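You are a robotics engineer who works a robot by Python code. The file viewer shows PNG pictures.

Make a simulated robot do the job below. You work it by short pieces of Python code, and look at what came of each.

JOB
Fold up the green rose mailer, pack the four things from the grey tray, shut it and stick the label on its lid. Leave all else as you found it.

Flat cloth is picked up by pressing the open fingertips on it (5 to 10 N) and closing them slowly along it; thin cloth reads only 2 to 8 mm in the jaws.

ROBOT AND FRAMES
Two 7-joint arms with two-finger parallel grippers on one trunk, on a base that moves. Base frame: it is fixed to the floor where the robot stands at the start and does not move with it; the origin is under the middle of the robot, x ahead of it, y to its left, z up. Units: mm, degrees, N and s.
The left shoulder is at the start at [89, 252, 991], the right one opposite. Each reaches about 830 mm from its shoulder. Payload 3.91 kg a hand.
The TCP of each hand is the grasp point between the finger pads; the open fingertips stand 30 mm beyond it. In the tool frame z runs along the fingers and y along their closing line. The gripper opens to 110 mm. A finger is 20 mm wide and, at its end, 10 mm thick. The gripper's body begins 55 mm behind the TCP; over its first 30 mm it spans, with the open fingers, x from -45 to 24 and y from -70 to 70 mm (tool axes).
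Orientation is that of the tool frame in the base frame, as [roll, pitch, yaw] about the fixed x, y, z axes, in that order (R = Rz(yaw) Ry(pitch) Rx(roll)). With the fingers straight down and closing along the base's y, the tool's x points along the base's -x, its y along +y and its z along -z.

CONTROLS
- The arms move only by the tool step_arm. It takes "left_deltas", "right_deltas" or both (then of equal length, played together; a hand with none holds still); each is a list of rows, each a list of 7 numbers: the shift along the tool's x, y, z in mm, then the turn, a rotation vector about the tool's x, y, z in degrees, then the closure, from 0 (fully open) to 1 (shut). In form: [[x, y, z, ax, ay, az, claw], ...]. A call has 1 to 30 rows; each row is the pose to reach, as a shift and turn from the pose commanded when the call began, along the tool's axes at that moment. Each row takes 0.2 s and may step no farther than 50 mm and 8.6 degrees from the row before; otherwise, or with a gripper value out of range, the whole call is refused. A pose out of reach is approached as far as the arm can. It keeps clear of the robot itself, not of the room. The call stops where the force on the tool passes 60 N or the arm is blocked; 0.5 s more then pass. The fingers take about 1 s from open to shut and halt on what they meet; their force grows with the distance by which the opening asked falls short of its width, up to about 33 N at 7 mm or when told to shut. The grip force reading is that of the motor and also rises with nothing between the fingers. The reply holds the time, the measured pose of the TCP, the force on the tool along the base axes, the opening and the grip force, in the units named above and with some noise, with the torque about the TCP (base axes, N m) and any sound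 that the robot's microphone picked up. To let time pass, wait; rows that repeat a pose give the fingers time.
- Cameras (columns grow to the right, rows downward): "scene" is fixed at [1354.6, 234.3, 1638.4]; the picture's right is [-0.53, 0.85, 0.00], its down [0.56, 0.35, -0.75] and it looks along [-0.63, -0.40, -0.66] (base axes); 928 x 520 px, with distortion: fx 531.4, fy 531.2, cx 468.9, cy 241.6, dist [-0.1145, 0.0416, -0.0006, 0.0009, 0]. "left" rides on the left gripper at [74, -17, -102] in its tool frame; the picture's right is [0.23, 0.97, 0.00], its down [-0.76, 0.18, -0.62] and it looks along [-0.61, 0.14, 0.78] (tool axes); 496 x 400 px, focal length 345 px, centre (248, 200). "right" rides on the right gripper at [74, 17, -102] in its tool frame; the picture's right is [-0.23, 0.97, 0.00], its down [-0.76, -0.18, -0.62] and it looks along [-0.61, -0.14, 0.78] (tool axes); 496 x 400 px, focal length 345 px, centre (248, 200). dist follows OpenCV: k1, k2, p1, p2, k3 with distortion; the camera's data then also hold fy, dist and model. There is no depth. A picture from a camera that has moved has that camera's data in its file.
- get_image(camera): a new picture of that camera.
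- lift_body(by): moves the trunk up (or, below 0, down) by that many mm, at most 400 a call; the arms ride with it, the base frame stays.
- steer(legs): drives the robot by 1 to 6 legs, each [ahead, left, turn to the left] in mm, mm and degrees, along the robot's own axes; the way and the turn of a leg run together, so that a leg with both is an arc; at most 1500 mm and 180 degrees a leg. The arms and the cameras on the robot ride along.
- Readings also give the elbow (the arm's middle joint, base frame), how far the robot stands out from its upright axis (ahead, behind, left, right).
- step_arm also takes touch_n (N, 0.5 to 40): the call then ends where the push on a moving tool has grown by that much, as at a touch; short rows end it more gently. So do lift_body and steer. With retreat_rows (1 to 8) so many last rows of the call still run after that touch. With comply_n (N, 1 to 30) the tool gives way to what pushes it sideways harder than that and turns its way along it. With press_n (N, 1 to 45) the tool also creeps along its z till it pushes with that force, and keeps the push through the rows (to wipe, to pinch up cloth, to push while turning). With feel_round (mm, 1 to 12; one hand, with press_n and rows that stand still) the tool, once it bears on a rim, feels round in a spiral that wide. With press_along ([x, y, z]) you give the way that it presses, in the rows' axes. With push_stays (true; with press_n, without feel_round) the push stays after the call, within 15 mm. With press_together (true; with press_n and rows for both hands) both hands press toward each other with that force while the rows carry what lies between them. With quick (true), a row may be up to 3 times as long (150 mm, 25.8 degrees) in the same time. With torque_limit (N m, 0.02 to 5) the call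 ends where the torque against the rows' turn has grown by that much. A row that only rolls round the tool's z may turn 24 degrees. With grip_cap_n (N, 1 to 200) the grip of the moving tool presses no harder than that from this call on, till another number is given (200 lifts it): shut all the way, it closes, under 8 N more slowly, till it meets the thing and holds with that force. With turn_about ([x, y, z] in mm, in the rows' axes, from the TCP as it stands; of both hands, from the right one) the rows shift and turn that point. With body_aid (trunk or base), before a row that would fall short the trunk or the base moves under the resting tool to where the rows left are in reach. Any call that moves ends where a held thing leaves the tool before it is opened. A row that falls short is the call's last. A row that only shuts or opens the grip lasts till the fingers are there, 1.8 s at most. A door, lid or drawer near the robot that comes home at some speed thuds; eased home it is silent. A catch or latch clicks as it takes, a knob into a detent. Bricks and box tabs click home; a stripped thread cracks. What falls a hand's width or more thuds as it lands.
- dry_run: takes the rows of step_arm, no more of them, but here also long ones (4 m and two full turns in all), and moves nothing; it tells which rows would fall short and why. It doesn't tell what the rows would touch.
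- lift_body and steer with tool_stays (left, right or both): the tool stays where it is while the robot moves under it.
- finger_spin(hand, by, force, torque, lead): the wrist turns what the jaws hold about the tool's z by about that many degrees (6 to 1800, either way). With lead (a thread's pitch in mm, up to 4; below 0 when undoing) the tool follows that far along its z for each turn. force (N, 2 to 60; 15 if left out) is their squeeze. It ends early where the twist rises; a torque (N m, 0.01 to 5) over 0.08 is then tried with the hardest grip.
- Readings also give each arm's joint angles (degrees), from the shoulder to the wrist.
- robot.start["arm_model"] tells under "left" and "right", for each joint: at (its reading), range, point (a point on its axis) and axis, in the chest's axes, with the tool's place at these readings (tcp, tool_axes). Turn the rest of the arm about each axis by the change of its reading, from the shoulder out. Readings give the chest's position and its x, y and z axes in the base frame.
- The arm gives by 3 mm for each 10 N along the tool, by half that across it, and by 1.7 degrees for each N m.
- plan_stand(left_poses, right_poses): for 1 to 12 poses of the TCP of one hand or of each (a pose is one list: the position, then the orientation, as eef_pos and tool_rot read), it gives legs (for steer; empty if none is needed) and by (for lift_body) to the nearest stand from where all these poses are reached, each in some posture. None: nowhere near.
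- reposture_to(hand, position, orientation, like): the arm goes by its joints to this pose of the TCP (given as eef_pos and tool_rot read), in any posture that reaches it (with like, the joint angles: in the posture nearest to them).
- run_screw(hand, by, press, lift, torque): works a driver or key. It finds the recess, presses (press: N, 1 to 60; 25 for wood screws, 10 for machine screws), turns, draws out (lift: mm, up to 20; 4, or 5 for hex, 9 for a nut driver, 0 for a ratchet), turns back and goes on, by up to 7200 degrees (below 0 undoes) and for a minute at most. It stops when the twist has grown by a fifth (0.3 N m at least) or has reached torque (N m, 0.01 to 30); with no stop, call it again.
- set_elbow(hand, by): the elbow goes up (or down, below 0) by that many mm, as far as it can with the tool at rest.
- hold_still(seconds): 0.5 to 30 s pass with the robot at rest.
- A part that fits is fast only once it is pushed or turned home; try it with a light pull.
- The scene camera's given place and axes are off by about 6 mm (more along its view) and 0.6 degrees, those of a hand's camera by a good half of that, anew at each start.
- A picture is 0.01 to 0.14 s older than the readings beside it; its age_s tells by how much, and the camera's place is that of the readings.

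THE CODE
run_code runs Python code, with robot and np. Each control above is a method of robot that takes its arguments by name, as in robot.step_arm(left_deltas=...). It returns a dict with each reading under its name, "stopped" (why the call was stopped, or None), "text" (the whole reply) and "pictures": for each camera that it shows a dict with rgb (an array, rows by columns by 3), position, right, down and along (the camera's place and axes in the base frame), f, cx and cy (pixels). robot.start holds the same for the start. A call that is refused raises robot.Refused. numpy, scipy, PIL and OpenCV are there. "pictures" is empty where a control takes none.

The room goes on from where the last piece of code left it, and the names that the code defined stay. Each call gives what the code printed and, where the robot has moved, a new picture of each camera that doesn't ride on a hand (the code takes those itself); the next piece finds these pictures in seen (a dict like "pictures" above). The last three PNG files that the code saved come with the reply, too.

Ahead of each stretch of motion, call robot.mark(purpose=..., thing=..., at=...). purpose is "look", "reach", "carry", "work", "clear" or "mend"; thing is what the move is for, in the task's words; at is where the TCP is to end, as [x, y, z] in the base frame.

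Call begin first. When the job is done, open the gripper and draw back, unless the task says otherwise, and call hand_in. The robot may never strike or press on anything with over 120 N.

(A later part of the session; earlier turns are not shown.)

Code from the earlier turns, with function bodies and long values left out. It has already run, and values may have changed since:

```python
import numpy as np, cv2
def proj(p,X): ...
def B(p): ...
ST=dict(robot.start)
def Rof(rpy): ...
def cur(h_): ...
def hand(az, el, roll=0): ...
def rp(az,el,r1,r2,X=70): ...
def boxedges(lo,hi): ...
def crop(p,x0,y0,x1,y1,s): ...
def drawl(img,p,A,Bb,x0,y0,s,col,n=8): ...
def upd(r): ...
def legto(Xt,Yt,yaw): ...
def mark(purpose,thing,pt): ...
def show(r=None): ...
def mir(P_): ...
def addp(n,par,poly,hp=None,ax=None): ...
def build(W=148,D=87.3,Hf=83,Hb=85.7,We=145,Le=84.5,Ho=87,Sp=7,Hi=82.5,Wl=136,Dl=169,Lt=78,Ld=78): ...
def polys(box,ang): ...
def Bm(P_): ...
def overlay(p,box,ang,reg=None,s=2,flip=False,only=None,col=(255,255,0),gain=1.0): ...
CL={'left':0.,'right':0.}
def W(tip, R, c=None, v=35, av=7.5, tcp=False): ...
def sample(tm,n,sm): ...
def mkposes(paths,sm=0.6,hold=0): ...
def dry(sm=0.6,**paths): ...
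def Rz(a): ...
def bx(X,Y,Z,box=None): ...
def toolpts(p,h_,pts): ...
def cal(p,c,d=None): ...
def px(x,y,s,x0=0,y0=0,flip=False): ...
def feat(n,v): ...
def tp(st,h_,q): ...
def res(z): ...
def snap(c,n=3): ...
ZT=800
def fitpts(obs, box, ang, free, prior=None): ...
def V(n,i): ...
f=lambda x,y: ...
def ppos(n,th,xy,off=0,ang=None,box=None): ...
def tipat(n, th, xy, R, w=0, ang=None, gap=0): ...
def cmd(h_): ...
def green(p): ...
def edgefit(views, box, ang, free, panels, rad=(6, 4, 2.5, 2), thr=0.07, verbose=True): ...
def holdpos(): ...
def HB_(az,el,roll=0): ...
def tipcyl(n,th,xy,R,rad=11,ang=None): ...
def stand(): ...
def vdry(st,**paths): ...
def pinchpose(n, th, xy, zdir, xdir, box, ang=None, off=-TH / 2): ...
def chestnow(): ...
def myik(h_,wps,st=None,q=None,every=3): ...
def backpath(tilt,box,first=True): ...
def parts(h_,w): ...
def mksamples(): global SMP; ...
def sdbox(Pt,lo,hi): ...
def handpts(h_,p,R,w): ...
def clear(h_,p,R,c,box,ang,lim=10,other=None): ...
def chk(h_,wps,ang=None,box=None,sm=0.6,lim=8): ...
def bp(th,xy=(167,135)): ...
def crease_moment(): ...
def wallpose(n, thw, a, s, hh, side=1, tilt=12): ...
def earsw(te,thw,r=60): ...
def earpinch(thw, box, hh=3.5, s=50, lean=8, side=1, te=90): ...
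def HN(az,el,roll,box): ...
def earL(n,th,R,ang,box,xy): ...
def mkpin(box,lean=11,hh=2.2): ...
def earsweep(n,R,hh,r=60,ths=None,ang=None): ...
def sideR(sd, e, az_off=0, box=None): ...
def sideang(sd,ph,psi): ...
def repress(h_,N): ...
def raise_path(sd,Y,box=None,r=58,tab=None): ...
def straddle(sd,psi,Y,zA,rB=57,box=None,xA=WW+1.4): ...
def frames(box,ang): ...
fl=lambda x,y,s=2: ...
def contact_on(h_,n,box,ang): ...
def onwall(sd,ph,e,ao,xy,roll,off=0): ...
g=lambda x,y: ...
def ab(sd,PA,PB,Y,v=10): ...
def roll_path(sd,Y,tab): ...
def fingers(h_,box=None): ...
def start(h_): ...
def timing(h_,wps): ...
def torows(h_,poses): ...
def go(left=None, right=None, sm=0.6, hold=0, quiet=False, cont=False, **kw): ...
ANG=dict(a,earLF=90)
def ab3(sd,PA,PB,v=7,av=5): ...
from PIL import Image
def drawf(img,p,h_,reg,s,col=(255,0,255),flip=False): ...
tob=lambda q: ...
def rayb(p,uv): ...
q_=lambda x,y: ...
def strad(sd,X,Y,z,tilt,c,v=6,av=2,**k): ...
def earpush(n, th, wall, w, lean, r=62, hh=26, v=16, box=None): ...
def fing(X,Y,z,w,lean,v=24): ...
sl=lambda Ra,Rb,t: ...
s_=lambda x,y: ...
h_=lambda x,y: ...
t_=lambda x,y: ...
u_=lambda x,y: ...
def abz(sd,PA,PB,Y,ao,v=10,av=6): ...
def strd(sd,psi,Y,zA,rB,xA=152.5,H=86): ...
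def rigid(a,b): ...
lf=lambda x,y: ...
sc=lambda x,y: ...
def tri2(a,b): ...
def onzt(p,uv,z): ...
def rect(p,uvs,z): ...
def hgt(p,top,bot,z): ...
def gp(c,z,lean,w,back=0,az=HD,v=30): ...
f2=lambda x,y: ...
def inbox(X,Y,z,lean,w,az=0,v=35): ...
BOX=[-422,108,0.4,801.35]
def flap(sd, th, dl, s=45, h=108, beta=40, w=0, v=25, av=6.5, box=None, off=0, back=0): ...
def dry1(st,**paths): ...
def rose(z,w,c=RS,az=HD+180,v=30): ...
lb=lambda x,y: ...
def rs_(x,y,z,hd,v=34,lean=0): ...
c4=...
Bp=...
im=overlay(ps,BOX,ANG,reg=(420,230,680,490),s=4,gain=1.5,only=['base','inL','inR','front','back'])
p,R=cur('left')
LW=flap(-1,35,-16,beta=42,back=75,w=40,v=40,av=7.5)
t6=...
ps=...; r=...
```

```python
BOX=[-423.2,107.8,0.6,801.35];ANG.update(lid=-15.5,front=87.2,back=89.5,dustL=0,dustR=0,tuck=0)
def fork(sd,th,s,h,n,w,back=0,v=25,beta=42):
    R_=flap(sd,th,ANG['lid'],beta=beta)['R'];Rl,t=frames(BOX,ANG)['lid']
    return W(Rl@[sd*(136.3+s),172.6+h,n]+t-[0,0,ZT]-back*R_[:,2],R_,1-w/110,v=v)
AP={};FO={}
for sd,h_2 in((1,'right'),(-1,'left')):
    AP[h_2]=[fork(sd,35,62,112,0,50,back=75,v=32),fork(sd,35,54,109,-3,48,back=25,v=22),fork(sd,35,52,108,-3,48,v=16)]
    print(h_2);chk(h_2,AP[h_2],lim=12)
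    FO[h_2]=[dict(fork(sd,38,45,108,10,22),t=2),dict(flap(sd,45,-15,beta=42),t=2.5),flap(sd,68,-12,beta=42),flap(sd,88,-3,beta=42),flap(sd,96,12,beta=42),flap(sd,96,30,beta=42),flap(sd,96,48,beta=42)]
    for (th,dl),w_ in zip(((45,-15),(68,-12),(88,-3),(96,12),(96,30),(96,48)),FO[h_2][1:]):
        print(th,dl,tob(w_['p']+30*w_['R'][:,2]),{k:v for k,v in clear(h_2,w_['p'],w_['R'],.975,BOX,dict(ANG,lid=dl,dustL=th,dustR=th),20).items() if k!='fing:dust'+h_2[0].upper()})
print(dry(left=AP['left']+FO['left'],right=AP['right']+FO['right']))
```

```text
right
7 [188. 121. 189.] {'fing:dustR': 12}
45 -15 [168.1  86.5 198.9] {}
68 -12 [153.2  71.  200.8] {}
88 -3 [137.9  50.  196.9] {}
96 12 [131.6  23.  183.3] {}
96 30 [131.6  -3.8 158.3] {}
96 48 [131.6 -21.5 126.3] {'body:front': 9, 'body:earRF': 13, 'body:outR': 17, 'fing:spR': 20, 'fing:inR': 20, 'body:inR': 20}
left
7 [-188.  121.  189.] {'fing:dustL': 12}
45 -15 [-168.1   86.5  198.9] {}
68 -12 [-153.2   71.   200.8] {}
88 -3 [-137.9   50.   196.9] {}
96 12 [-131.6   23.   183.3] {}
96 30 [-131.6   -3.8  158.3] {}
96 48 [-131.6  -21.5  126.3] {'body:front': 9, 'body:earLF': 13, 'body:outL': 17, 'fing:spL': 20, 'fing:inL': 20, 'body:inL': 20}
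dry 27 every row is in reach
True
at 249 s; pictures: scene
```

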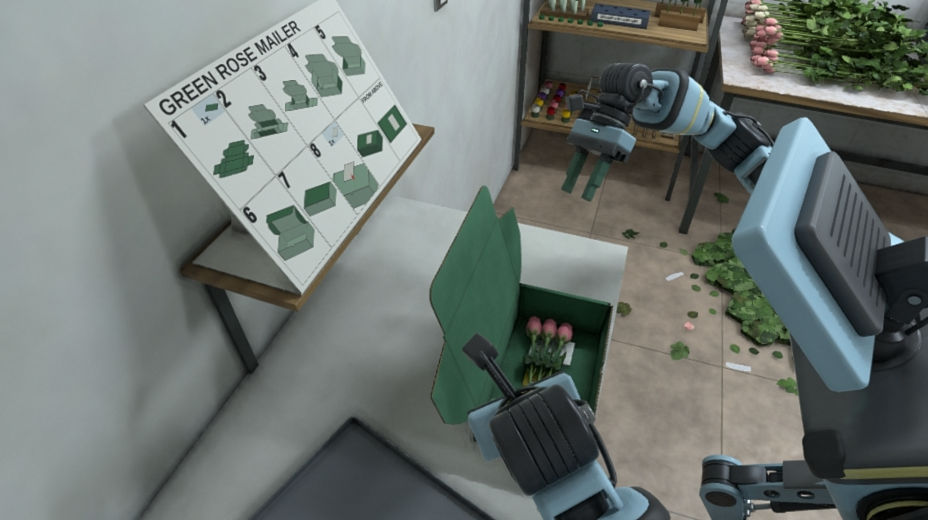

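```python
BT=46;HH=110
for sd,h_2 in((1,'right'),(-1,'left')):
    AP[h_2]=[fork(sd,35,62,112,0,50,back=70,v=32,beta=BT),fork(sd,35,55,110,-3,48,back=25,v=22,beta=BT),fork(sd,35,53,HH,-3,48,v=16,beta=BT)]
    print(h_2);chk(h_2,AP[h_2],lim=10)
    FO[h_2]=[dict(fork(sd,38,45,HH,10,22,beta=BT),t=2),dict(flap(sd,45,-15,beta=BT,h=HH),t=2.5)]+[flap(sd,th,dl,beta=BT,h=HH) for th,dl in((68,-12),(88,-3),(96,12),(96,30),(96,47))]
    w_=FO[h_2][-1];print(clear(h_2,w_['p'],w_['R'],.975,BOX,dict(ANG,lid=47,dustL=96,dustR=96),22))
if dry(left=AP['left']+FO['left'],right=AP['right']+FO['right']):
    mark('reach','mailer: dust flaps',AP['left'][-1]['p'])
    r=go(left=AP['left'],right=AP['right'])
    pl=snap('left');pr=snap('right')
    Image.fromarray(np.hstack([overlay(q,BOX,ANG,s=2,gain=1.0,only=['lid','dustL','dustR']) for q in(pl,pr)])).save('a.png')
```

```text
right
{'body:front': 14, 'body:earRF': 17, 'body:outR': 22, 'fing:dustR': 1}
left
{'body:front': 14, 'body:earLF': 17, 'body:outL': 22, 'fing:dustL': 1}
dry 27 every row is in reach
left tcp [-630.5  221.7 1015.6] tip [-613.4  227.3  191.6] z [ 0.57  0.19 -0.8 ] F [-0.6 -0.3  0. ] w 47.9 g 0.0 q [138  31 -78  54 -66  85 -22]
right tcp [-218.8  226.6 1015.6] tip [-235.8  231.9  191.5] z [-0.57  0.18 -0.8 ] F [-0.7 -0.2  0.4] w 48.0 g 0.1 q [141  32 -83  53 -61  84 -25]
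t 251.1 ["left joints allow a turn about the tool's z of: [150.0, -200.0]", "right joints allow a turn about the tool's z of: [220.0, -150.0]"]
at 251 s; pictures: scene, a.png
```

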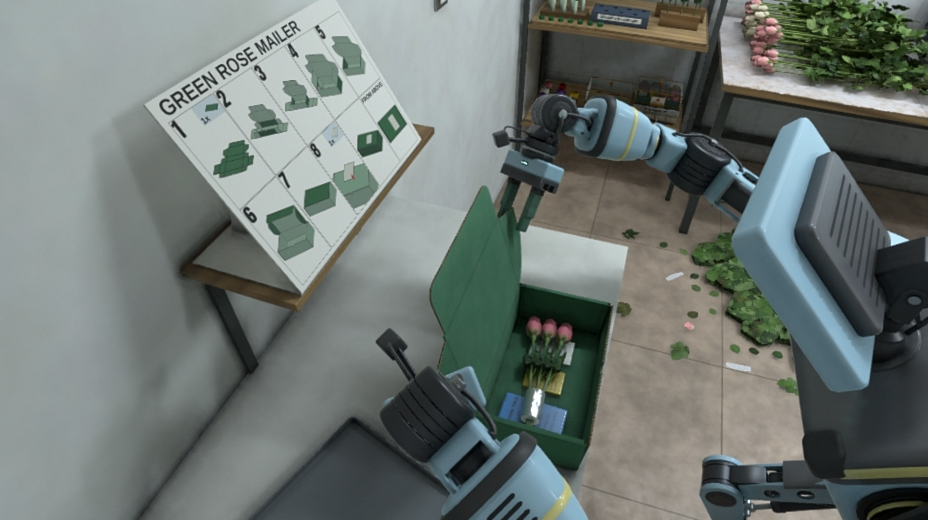

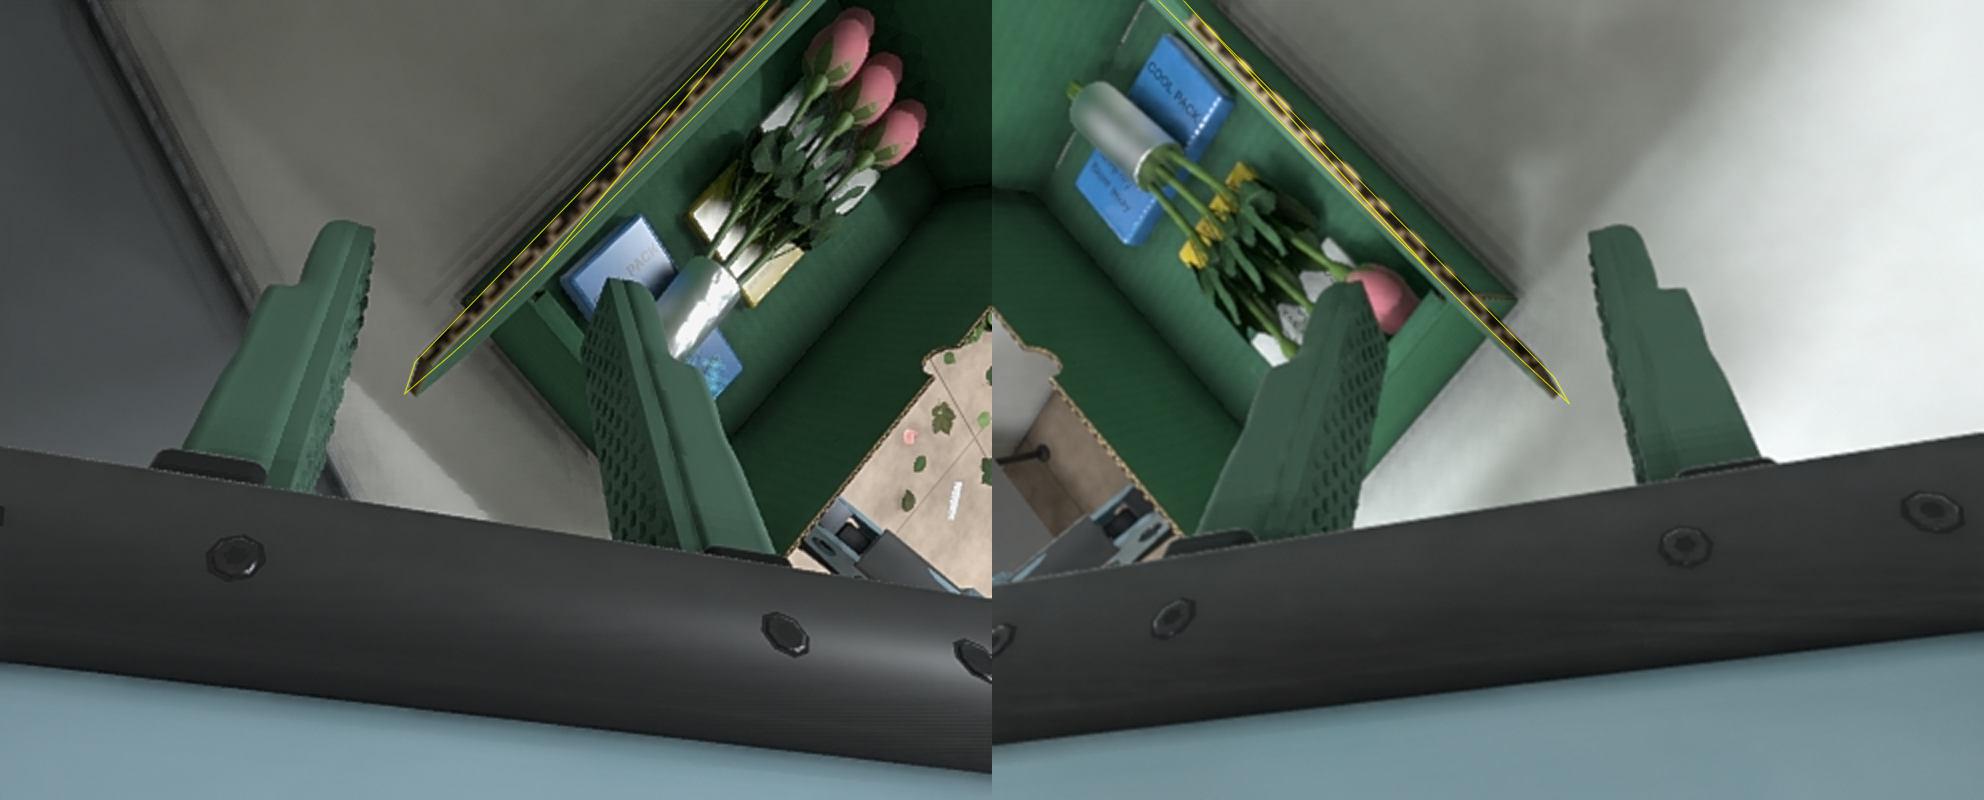

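```python
for sd,h_2 in((1,'right'),(-1,'left')):
    FO[h_2]=[dict(fork(sd,35,52,HH,-5,27,beta=BT),t=2),dict(fork(sd,40,47.6,HH,12,15,beta=BT),t=2),dict(flap(sd,47,-15,beta=BT,h=HH),t=2.5)]+[flap(sd,th,dl,beta=BT,h=HH,av=5.5) for th,dl in((68,-13),(88,-5),(96,8),(96,28),(96,47))]
mark('work','mailer: dust flaps folded in',FO['left'][5]['p'])
r=go(left=FO['left'][:6],right=FO['right'][:6],grip_cap_n=9,sm=0.45)
pl=snap('left');pr=snap('right');ps=snap('scene')
A2=dict(ANG,lid=8,dustL=96,dustR=96)
Image.fromarray(np.hstack([overlay(q,BOX,A2,s=2,gain=1.2,only=['lid','dustL','dustR','inL','inR','base']) for q in(pl,pr)])).save('a.png')
Image.fromarray(overlay(ps,BOX,A2,reg=(400,160,680,490),s=3,gain=1.5)).save('b.png')
```

```text
left tcp [-555.4  113.4 1007.2] tip [-557.9  136.8  188.7] z [-0.08  0.78 -0.62] F [-6.9 -0.4  0.6] w 2.6 g 17.7 q [ 153   33  -95  115 -118   87   90]
right tcp [-290.   113.5 1010.9] tip [-288.   137.1  192.5] z [ 0.07  0.79 -0.61] F [ 5.2 -0.2  4.9] w 2.8 g 10.5 q [ 152   37  -94  117 -119   86   87]
t 255.1 ["left joints allow a turn about the tool's z of: [260.0, -100.0]", "right joints allow a turn about the tool's z of: [110.0, -260.0]"]
at 255 s; pictures: scene, a.png, b.png
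```

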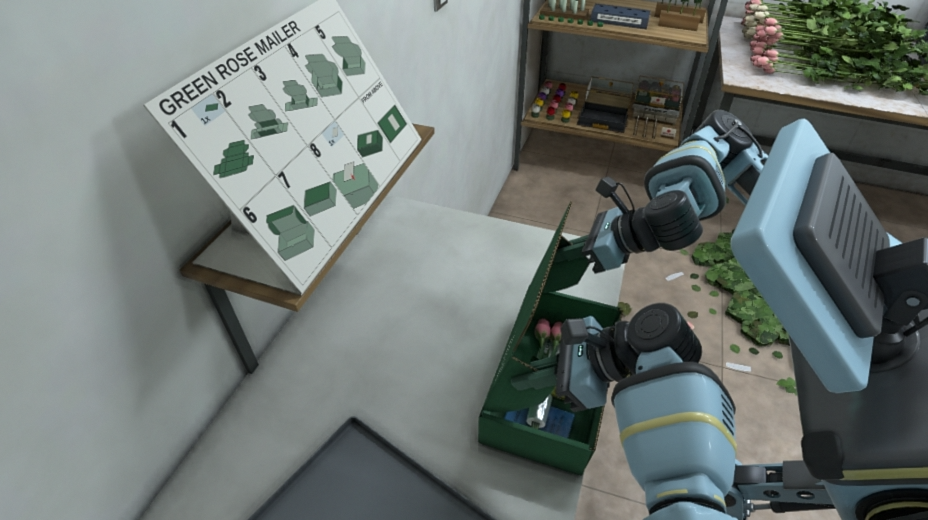

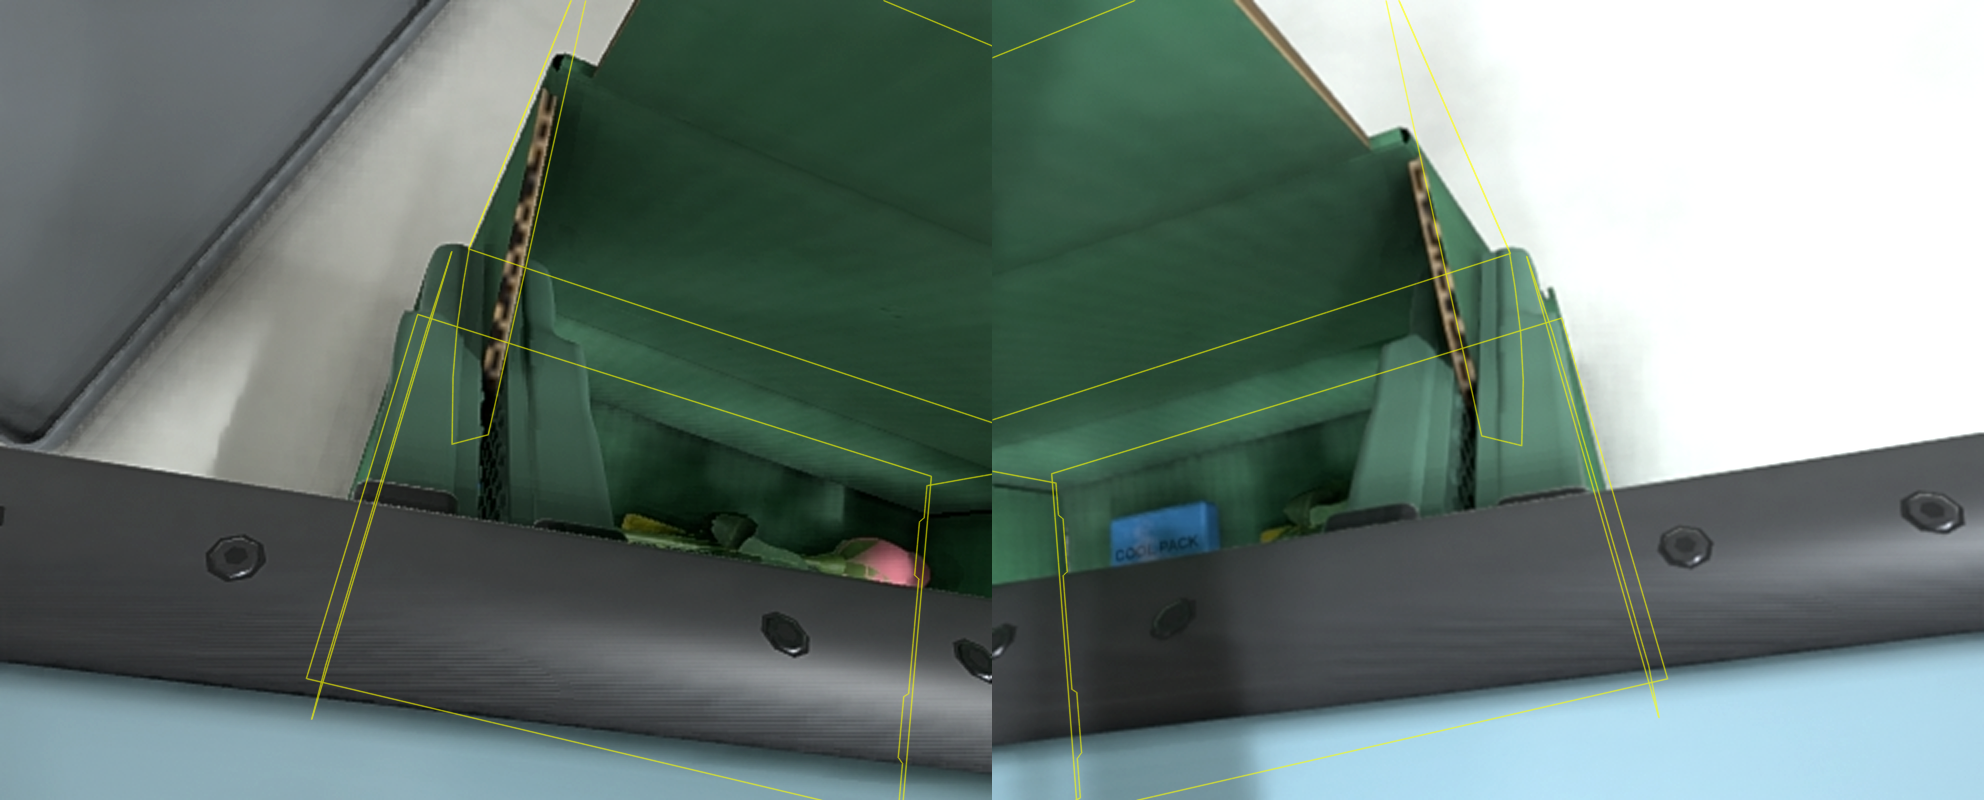

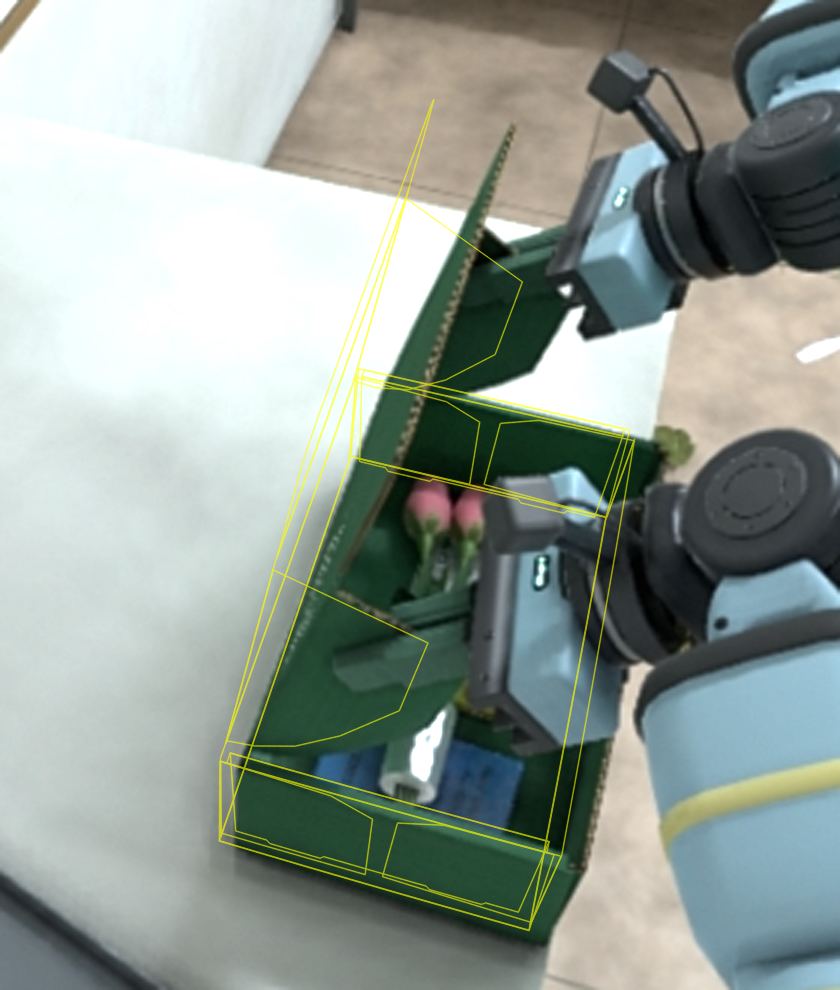

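```python
b2,a2=edgefit([ps],[-425,93,-1,801.35],dict(A2,lid=17),['x','y','yaw','lid','front'],['lid','tuck','dustR','front','base','outL','outR','back'],rad=(8,6,4,2.5,2))
g_=lambda x,y:(400+x/3-.5,160+y/3-.5)
obs=[(pl,'dustL',(-136.3,336),h_(550,90)),(pl,'dustL',(-214.3,309),h_(492,375)),(pl,'lid',(-136.3,341.9),h_(562,62)),(pl,'tuck',(-133,341.9),h_(598,72)),
     (pr,'dustR',(136.3,336),h_(1416-992,160)),(pr,'dustR',(214.3,309),h_(1468-992,390)),(pr,'lid',(136.3,341.9),h_(1404-992,134)),(pr,'tuck',(133,341.9),h_(1372-992,148)),
     (ps,'base',(-148.5,87.6),g_(236,851)),(ps,'base',(-148.5,-87.6),g_(545,945)),(ps,'outL',(-235.7,87.6),g_(238,768)),(ps,'front',(-145.4,-170.9),g_(582,872)),(ps,'front',(145.4,-170.9),g_(661,449)),(ps,'tuck',(122,419),g_(513,125))]
b3,a3=fitpts(obs,b2,a2,['x','y','yaw','lid','dustL','dustR','back','front'])
Image.fromarray(np.hstack([overlay(q,b3,a3,s=2,gain=1.2,only=['lid','dustL','dustR','inL','inR','base','tuck']) for q in(pl,pr)])).save('a.png')
Image.fromarray(overlay(ps,b3,a3,reg=(400,160,680,490),s=3,gain=1.5)).save('b.png')
def onflap(h_2,box,ang):
    n='dust'+h_2[0].upper();Rf,t=frames(box,ang)[n];p,R=cur(h_2);q=Rf.T@(p+30*R[:,2]-t);d=Rf.T@R[:,2]
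    return dict(s=round(abs(q[0])-136.3,1),h=round(q[1]-172.6,1),n=round(q[2],1),beta=np.degrees(np.arctan2(-d[1],abs(d[0]))).round(1),tilt=np.degrees(np.arcsin(d[2])).round(1))
print(onflap('left',b3,a3),onflap('right',b3,a3),ST['left_ft_torque'],ST['right_ft_torque'])
```

```text
{'x': -427.4, 'y': 92.4, 'yaw': -1.5, 'lid': 13.7, 'front': 87.2} rms 0.24 {'lid': 36, 'tuck': 23, 'dustR': 20, 'front': 11, 'base': 14, 'outL': 27, 'outR': 10, 'back': 31}
{'x': -426.8, 'y': 91.7, 'yaw': -2.1, 'lid': 61.1, 'dustL': 104.1, 'dustR': 104.1, 'back': 52.8, 'front': 88.9} res [ 8.5 30.4  7.1 16.7 12.9 47.8 16.2 23.7  2.1  1.1  0.9  3.1  2.4 15.1]
{'s': np.float64(41.3), 'h': np.float64(149.3), 'n': np.float64(-6.5), 'beta': np.float64(61.6), 'tilt': np.float64(0.2)} {'s': np.float64(29.7), 'h': np.float64(148.7), 'n': np.float64(-8.3), 'beta': np.float64(62.1), 'tilt': np.float64(4.5)} [-0.24, 0.16, 0.14] [-0.03, -0.01, -0.1]
at 255 s; pictures: a.png, b.png
```

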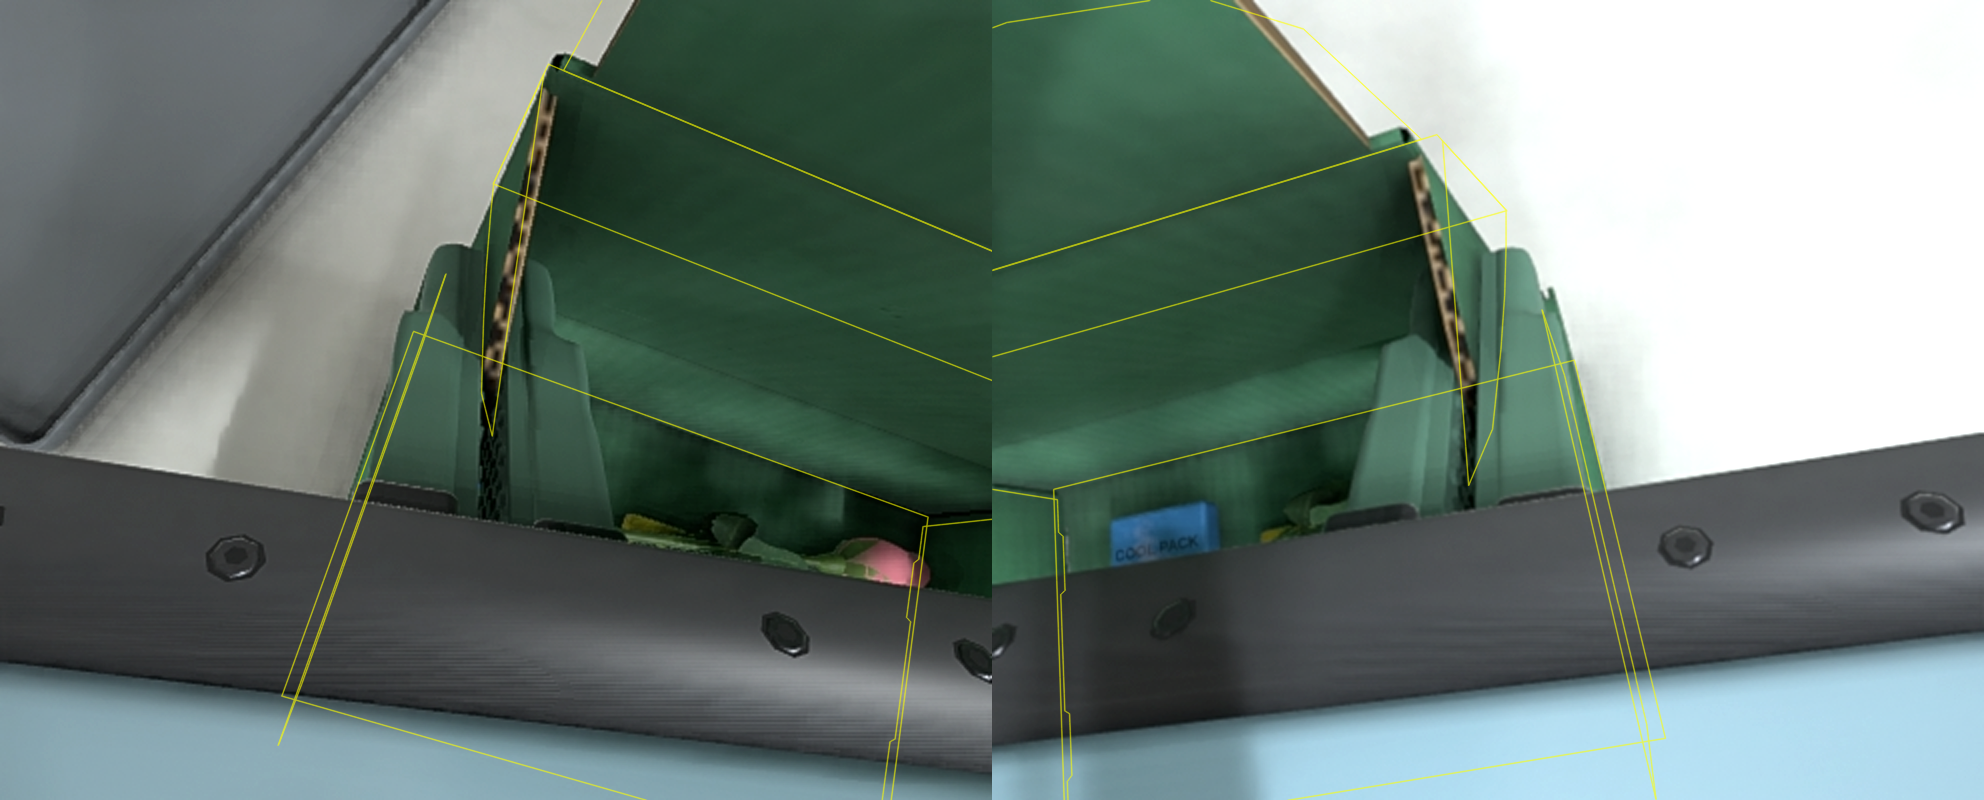

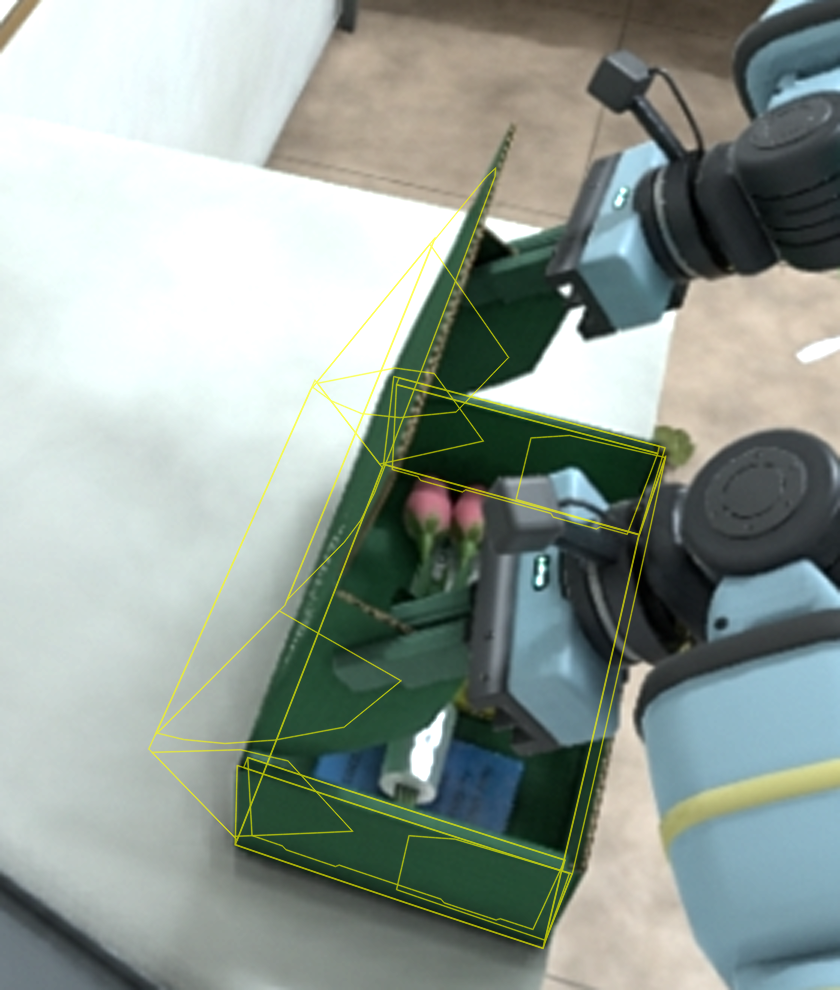

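```python
obs2=[o for o in obs if abs(o[2][0])!=214.3]
b3,a3=fitpts(obs2,b2,a2,['x','y','yaw','lid','front'])
b4,a4=fitpts(obs2,b2,a2,['x','y','yaw','z','lid','front','roll'])
b3,a3=edgefit([ps,pl,pr],b3,a3,['x','y','yaw','lid','back'],['lid','tuck','front','base','outL','outR','back'],rad=(4,2.5,2))
Image.fromarray(np.hstack([overlay(q,b3,a3,s=2,gain=1.2,only=['lid','dustL','dustR','inL','inR','base','tuck']) for q in(pl,pr)])).save('a.png')
Image.fromarray(overlay(ps,b3,a3,reg=(400,160,680,490),s=3,gain=1.5)).save('b.png')
print(onflap('left',b3,a3),onflap('right',b3,a3))
```

```text
{'x': -426.1, 'y': 92.0, 'yaw': -1.3, 'lid': 14.0, 'front': 88.0} res [4.1 2.9 9.8 4.  2.1 7.  1.5 0.7 0.7 0.9 1.5 0.8]
{'x': -430.2, 'y': 93.4, 'yaw': -0.4, 'z': 804.3, 'lid': 15.8, 'front': 87.8, 'roll': 1.1} res [4.2 0.8 6.7 3.2 2.9 5.7 0.9 1.7 0.8 2.2 0.5 3.8]
{'x': -426.9, 'y': 91.5, 'yaw': -1.7, 'lid': 14.5, 'back': 88.7} rms 0.26 {'lid': 55, 'tuck': 23, 'front': 11, 'base': 25, 'outL': 34, 'outR': 21, 'back': 40}
{'s': np.float64(23.7), 'h': np.float64(110.6), 'n': np.float64(1.6), 'beta': np.float64(51.2), 'tilt': np.float64(-2.4)} {'s': np.float64(14.4), 'h': np.float64(112.5), 'n': np.float64(-2.7), 'beta': np.float64(51.1), 'tilt': np.float64(1.3)}
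at 255 s; pictures: a.png, b.png
```

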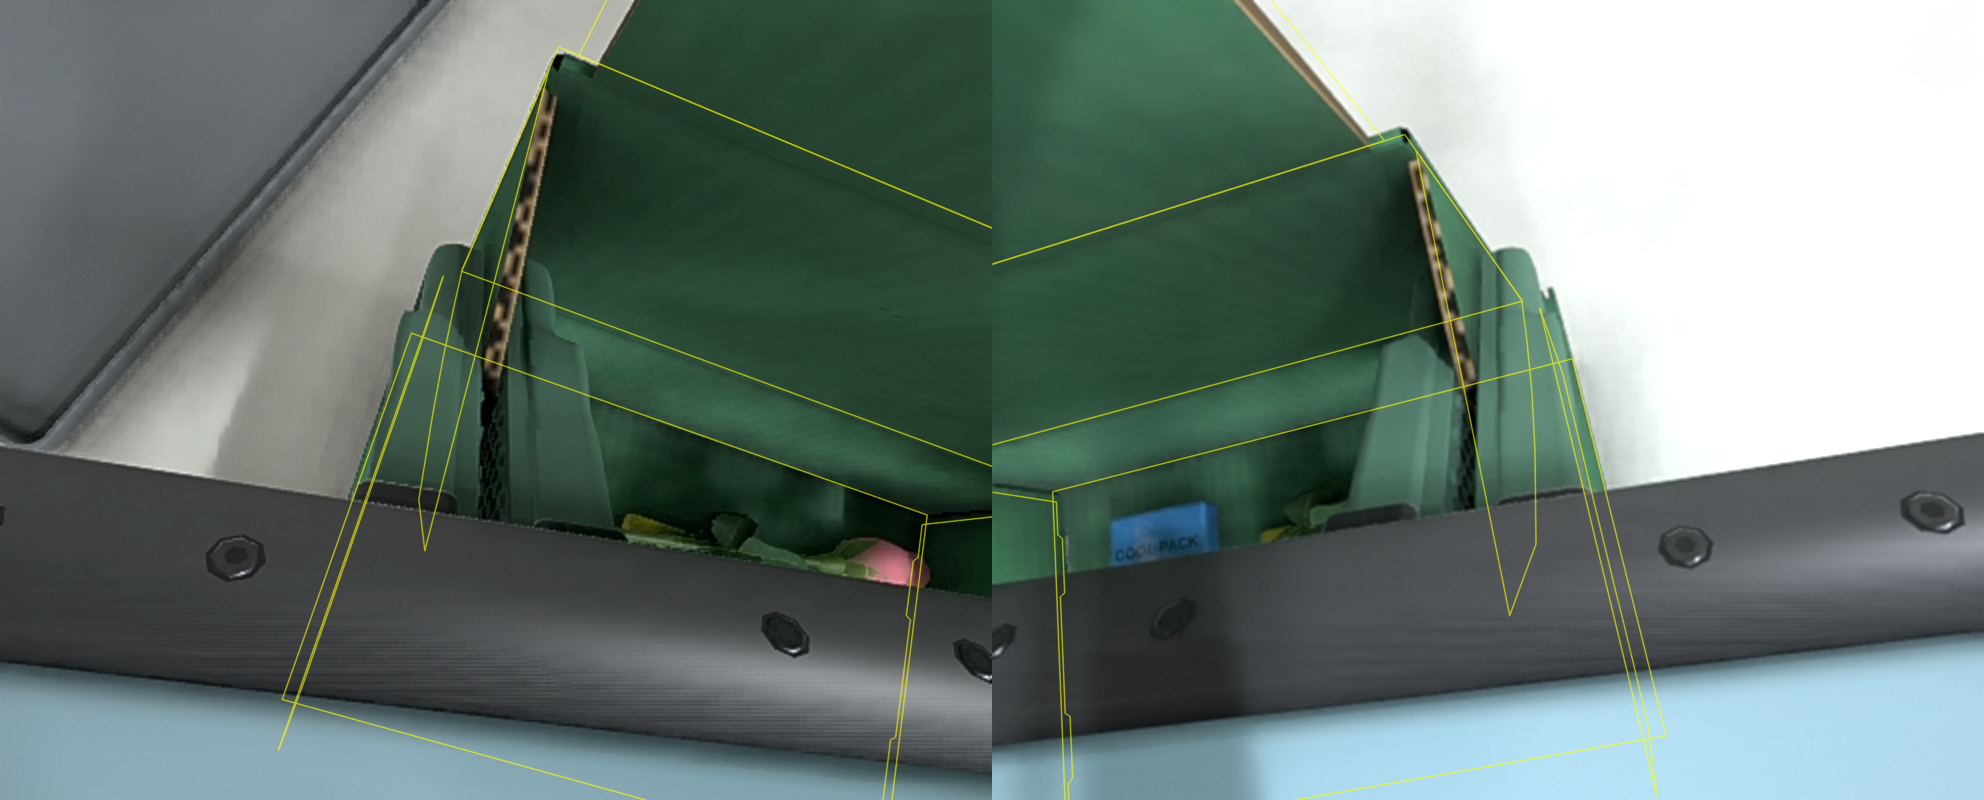

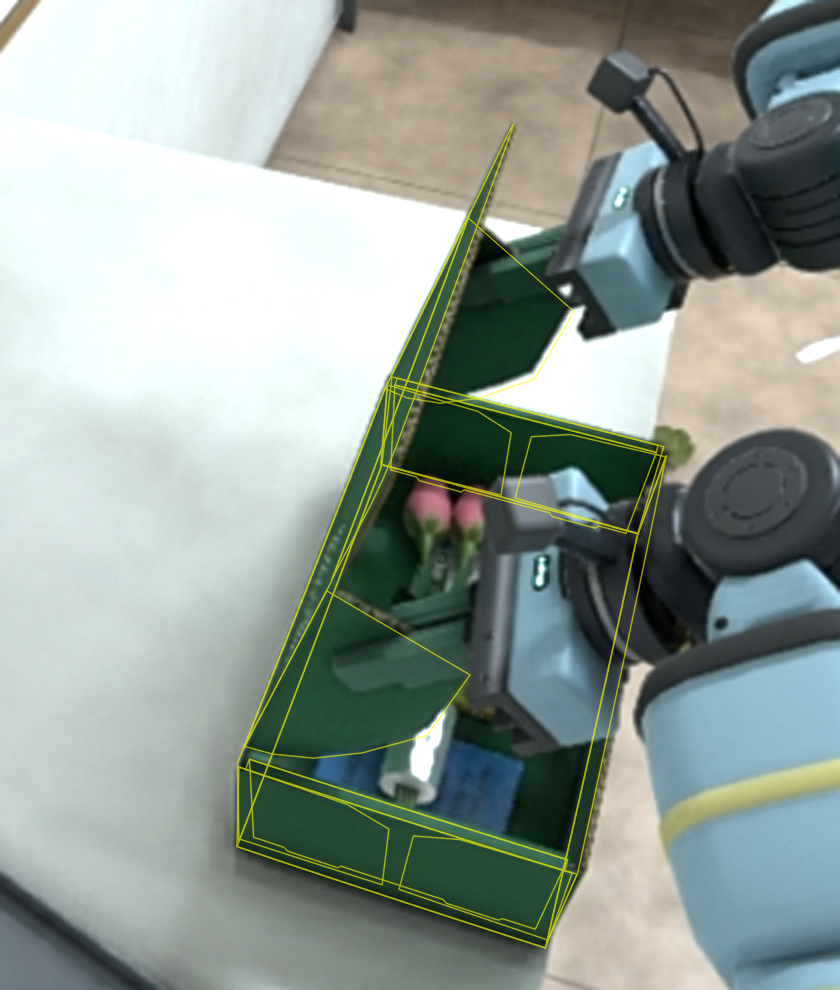

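```python
BOX=b3;ANG.update(lid=a3['lid'],back=a3['back'],dustL=95,dustR=95,front=87.5)
BOXn=[-426,112,-0.5,801.35]
def lidmove(h_2,dl,f,dx=0,dz=0):
    p,R=cur(h_2);R0_,t0=frames(BOX,ANG)['lid'];bn=list(np.array(BOX)*(1-f)+np.array(BOXn)*f);R1_,t1=frames(bn,dict(ANG,lid=dl))['lid']
    M=R1_@R0_.T;return dict(p=M@(p-t0)+t1+[dx,0,dz],R=M@R,c=1.0,v=20,av=4.5)
LM={h_2:[lidmove(h_2,dl,f,dx=sd*1.5*min(1,2*f),dz=(1 if sd>0 else 0)*min(1,2*f)) for dl,f in((22,.2),(31,.5),(41,.8),(50,1))] for sd,h_2 in((1,'right'),(-1,'left'))}
for h_2 in LM:
    w_=LM[h_2][-1];print(h_2,clear(h_2,w_['p'],w_['R'],.975,BOXn,dict(ANG,lid=50),22))
if dry(**LM):
    mark('work','mailer: lid lowered, dust flaps inside',LM['left'][-1]['p'])
    r=go(**LM,sm=0.45)
    pl=snap('left');pr=snap('right');ps=snap('scene')
    A2=dict(ANG,lid=50)
    b2,a2=edgefit([ps],BOXn,A2,['x','y','yaw','lid'],['lid','tuck','front','base','outL','outR','back'],rad=(8,6,4,2.5,2))
    Image.fromarray(np.hstack([overlay(q,b2,a2,s=2,gain=1.2,only=['lid','dustL','dustR','inL','inR','base']) for q in(pl,pr)])).save('a.png')
    Image.fromarray(np.hstack([overlay(ps,b2,a2,reg=(440,200,680,490),s=3,gain=1.5),overlay(ps,None,a2,reg=(440,200,680,490),s=3,gain=1.5)])).save('b.png')
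    print(onflap('left',b2,a2),onflap('right',b2,a2))
```

```text
right {'fing:lid': 5, 'body:outR': 20, 'body:spR': 21, 'body:inR': 21, 'fing:dustR': -3}
left {'body:front': 16, 'fing:lid': 14, 'body:earLF': 19, 'body:outL': 18, 'body:spL': 18, 'body:inL': 18, 'fing:dustL': -2}
dry 8 every row is in reach
left tcp [-555.3   73.4  943.6] tip [-558.1  103.2  142. ] z [-0.09  0.99 -0.05] F [-4.5 -0.  -0.2] w 2.8 g 9.9 q [ 155   24 -126  135 -164  102  132]
right tcp [-289.9   77.3  949.4] tip [-288.5  107.2  147.9] z [ 0.05  1.   -0.05] F [ 3.2 -0.9  4.6] w 2.8 g 9.9 q [ 164   23 -135  137 -163   96  137]
t 257.2 ["left joints allow a turn about the tool's z of: [320.0, -40.0]", "right joints allow a turn about the tool's z of: [30.0, -310.0]"]
{'x': -427.1, 'y': 111.8, 'yaw': -0.3, 'lid': 50.9} rms 0.26 {'lid': 36, 'tuck': 23, 'front': 13, 'base': 14, 'outL': 28, 'outR': 1, 'back': 31}
{'s': np.float64(21.9), 'h': np.float64(111.2), 'n': np.float64(3.4), 'beta': np.float64(52.5), 'tilt': np.float64(-2.6)} {'s': np.float64(13.3), 'h': np.float64(111.0), 'n': np.float64(-3.4), 'beta': np.float64(52.4), 'tilt': np.float64(0.6)}
at 257 s; pictures: scene, a.png, b.png
```

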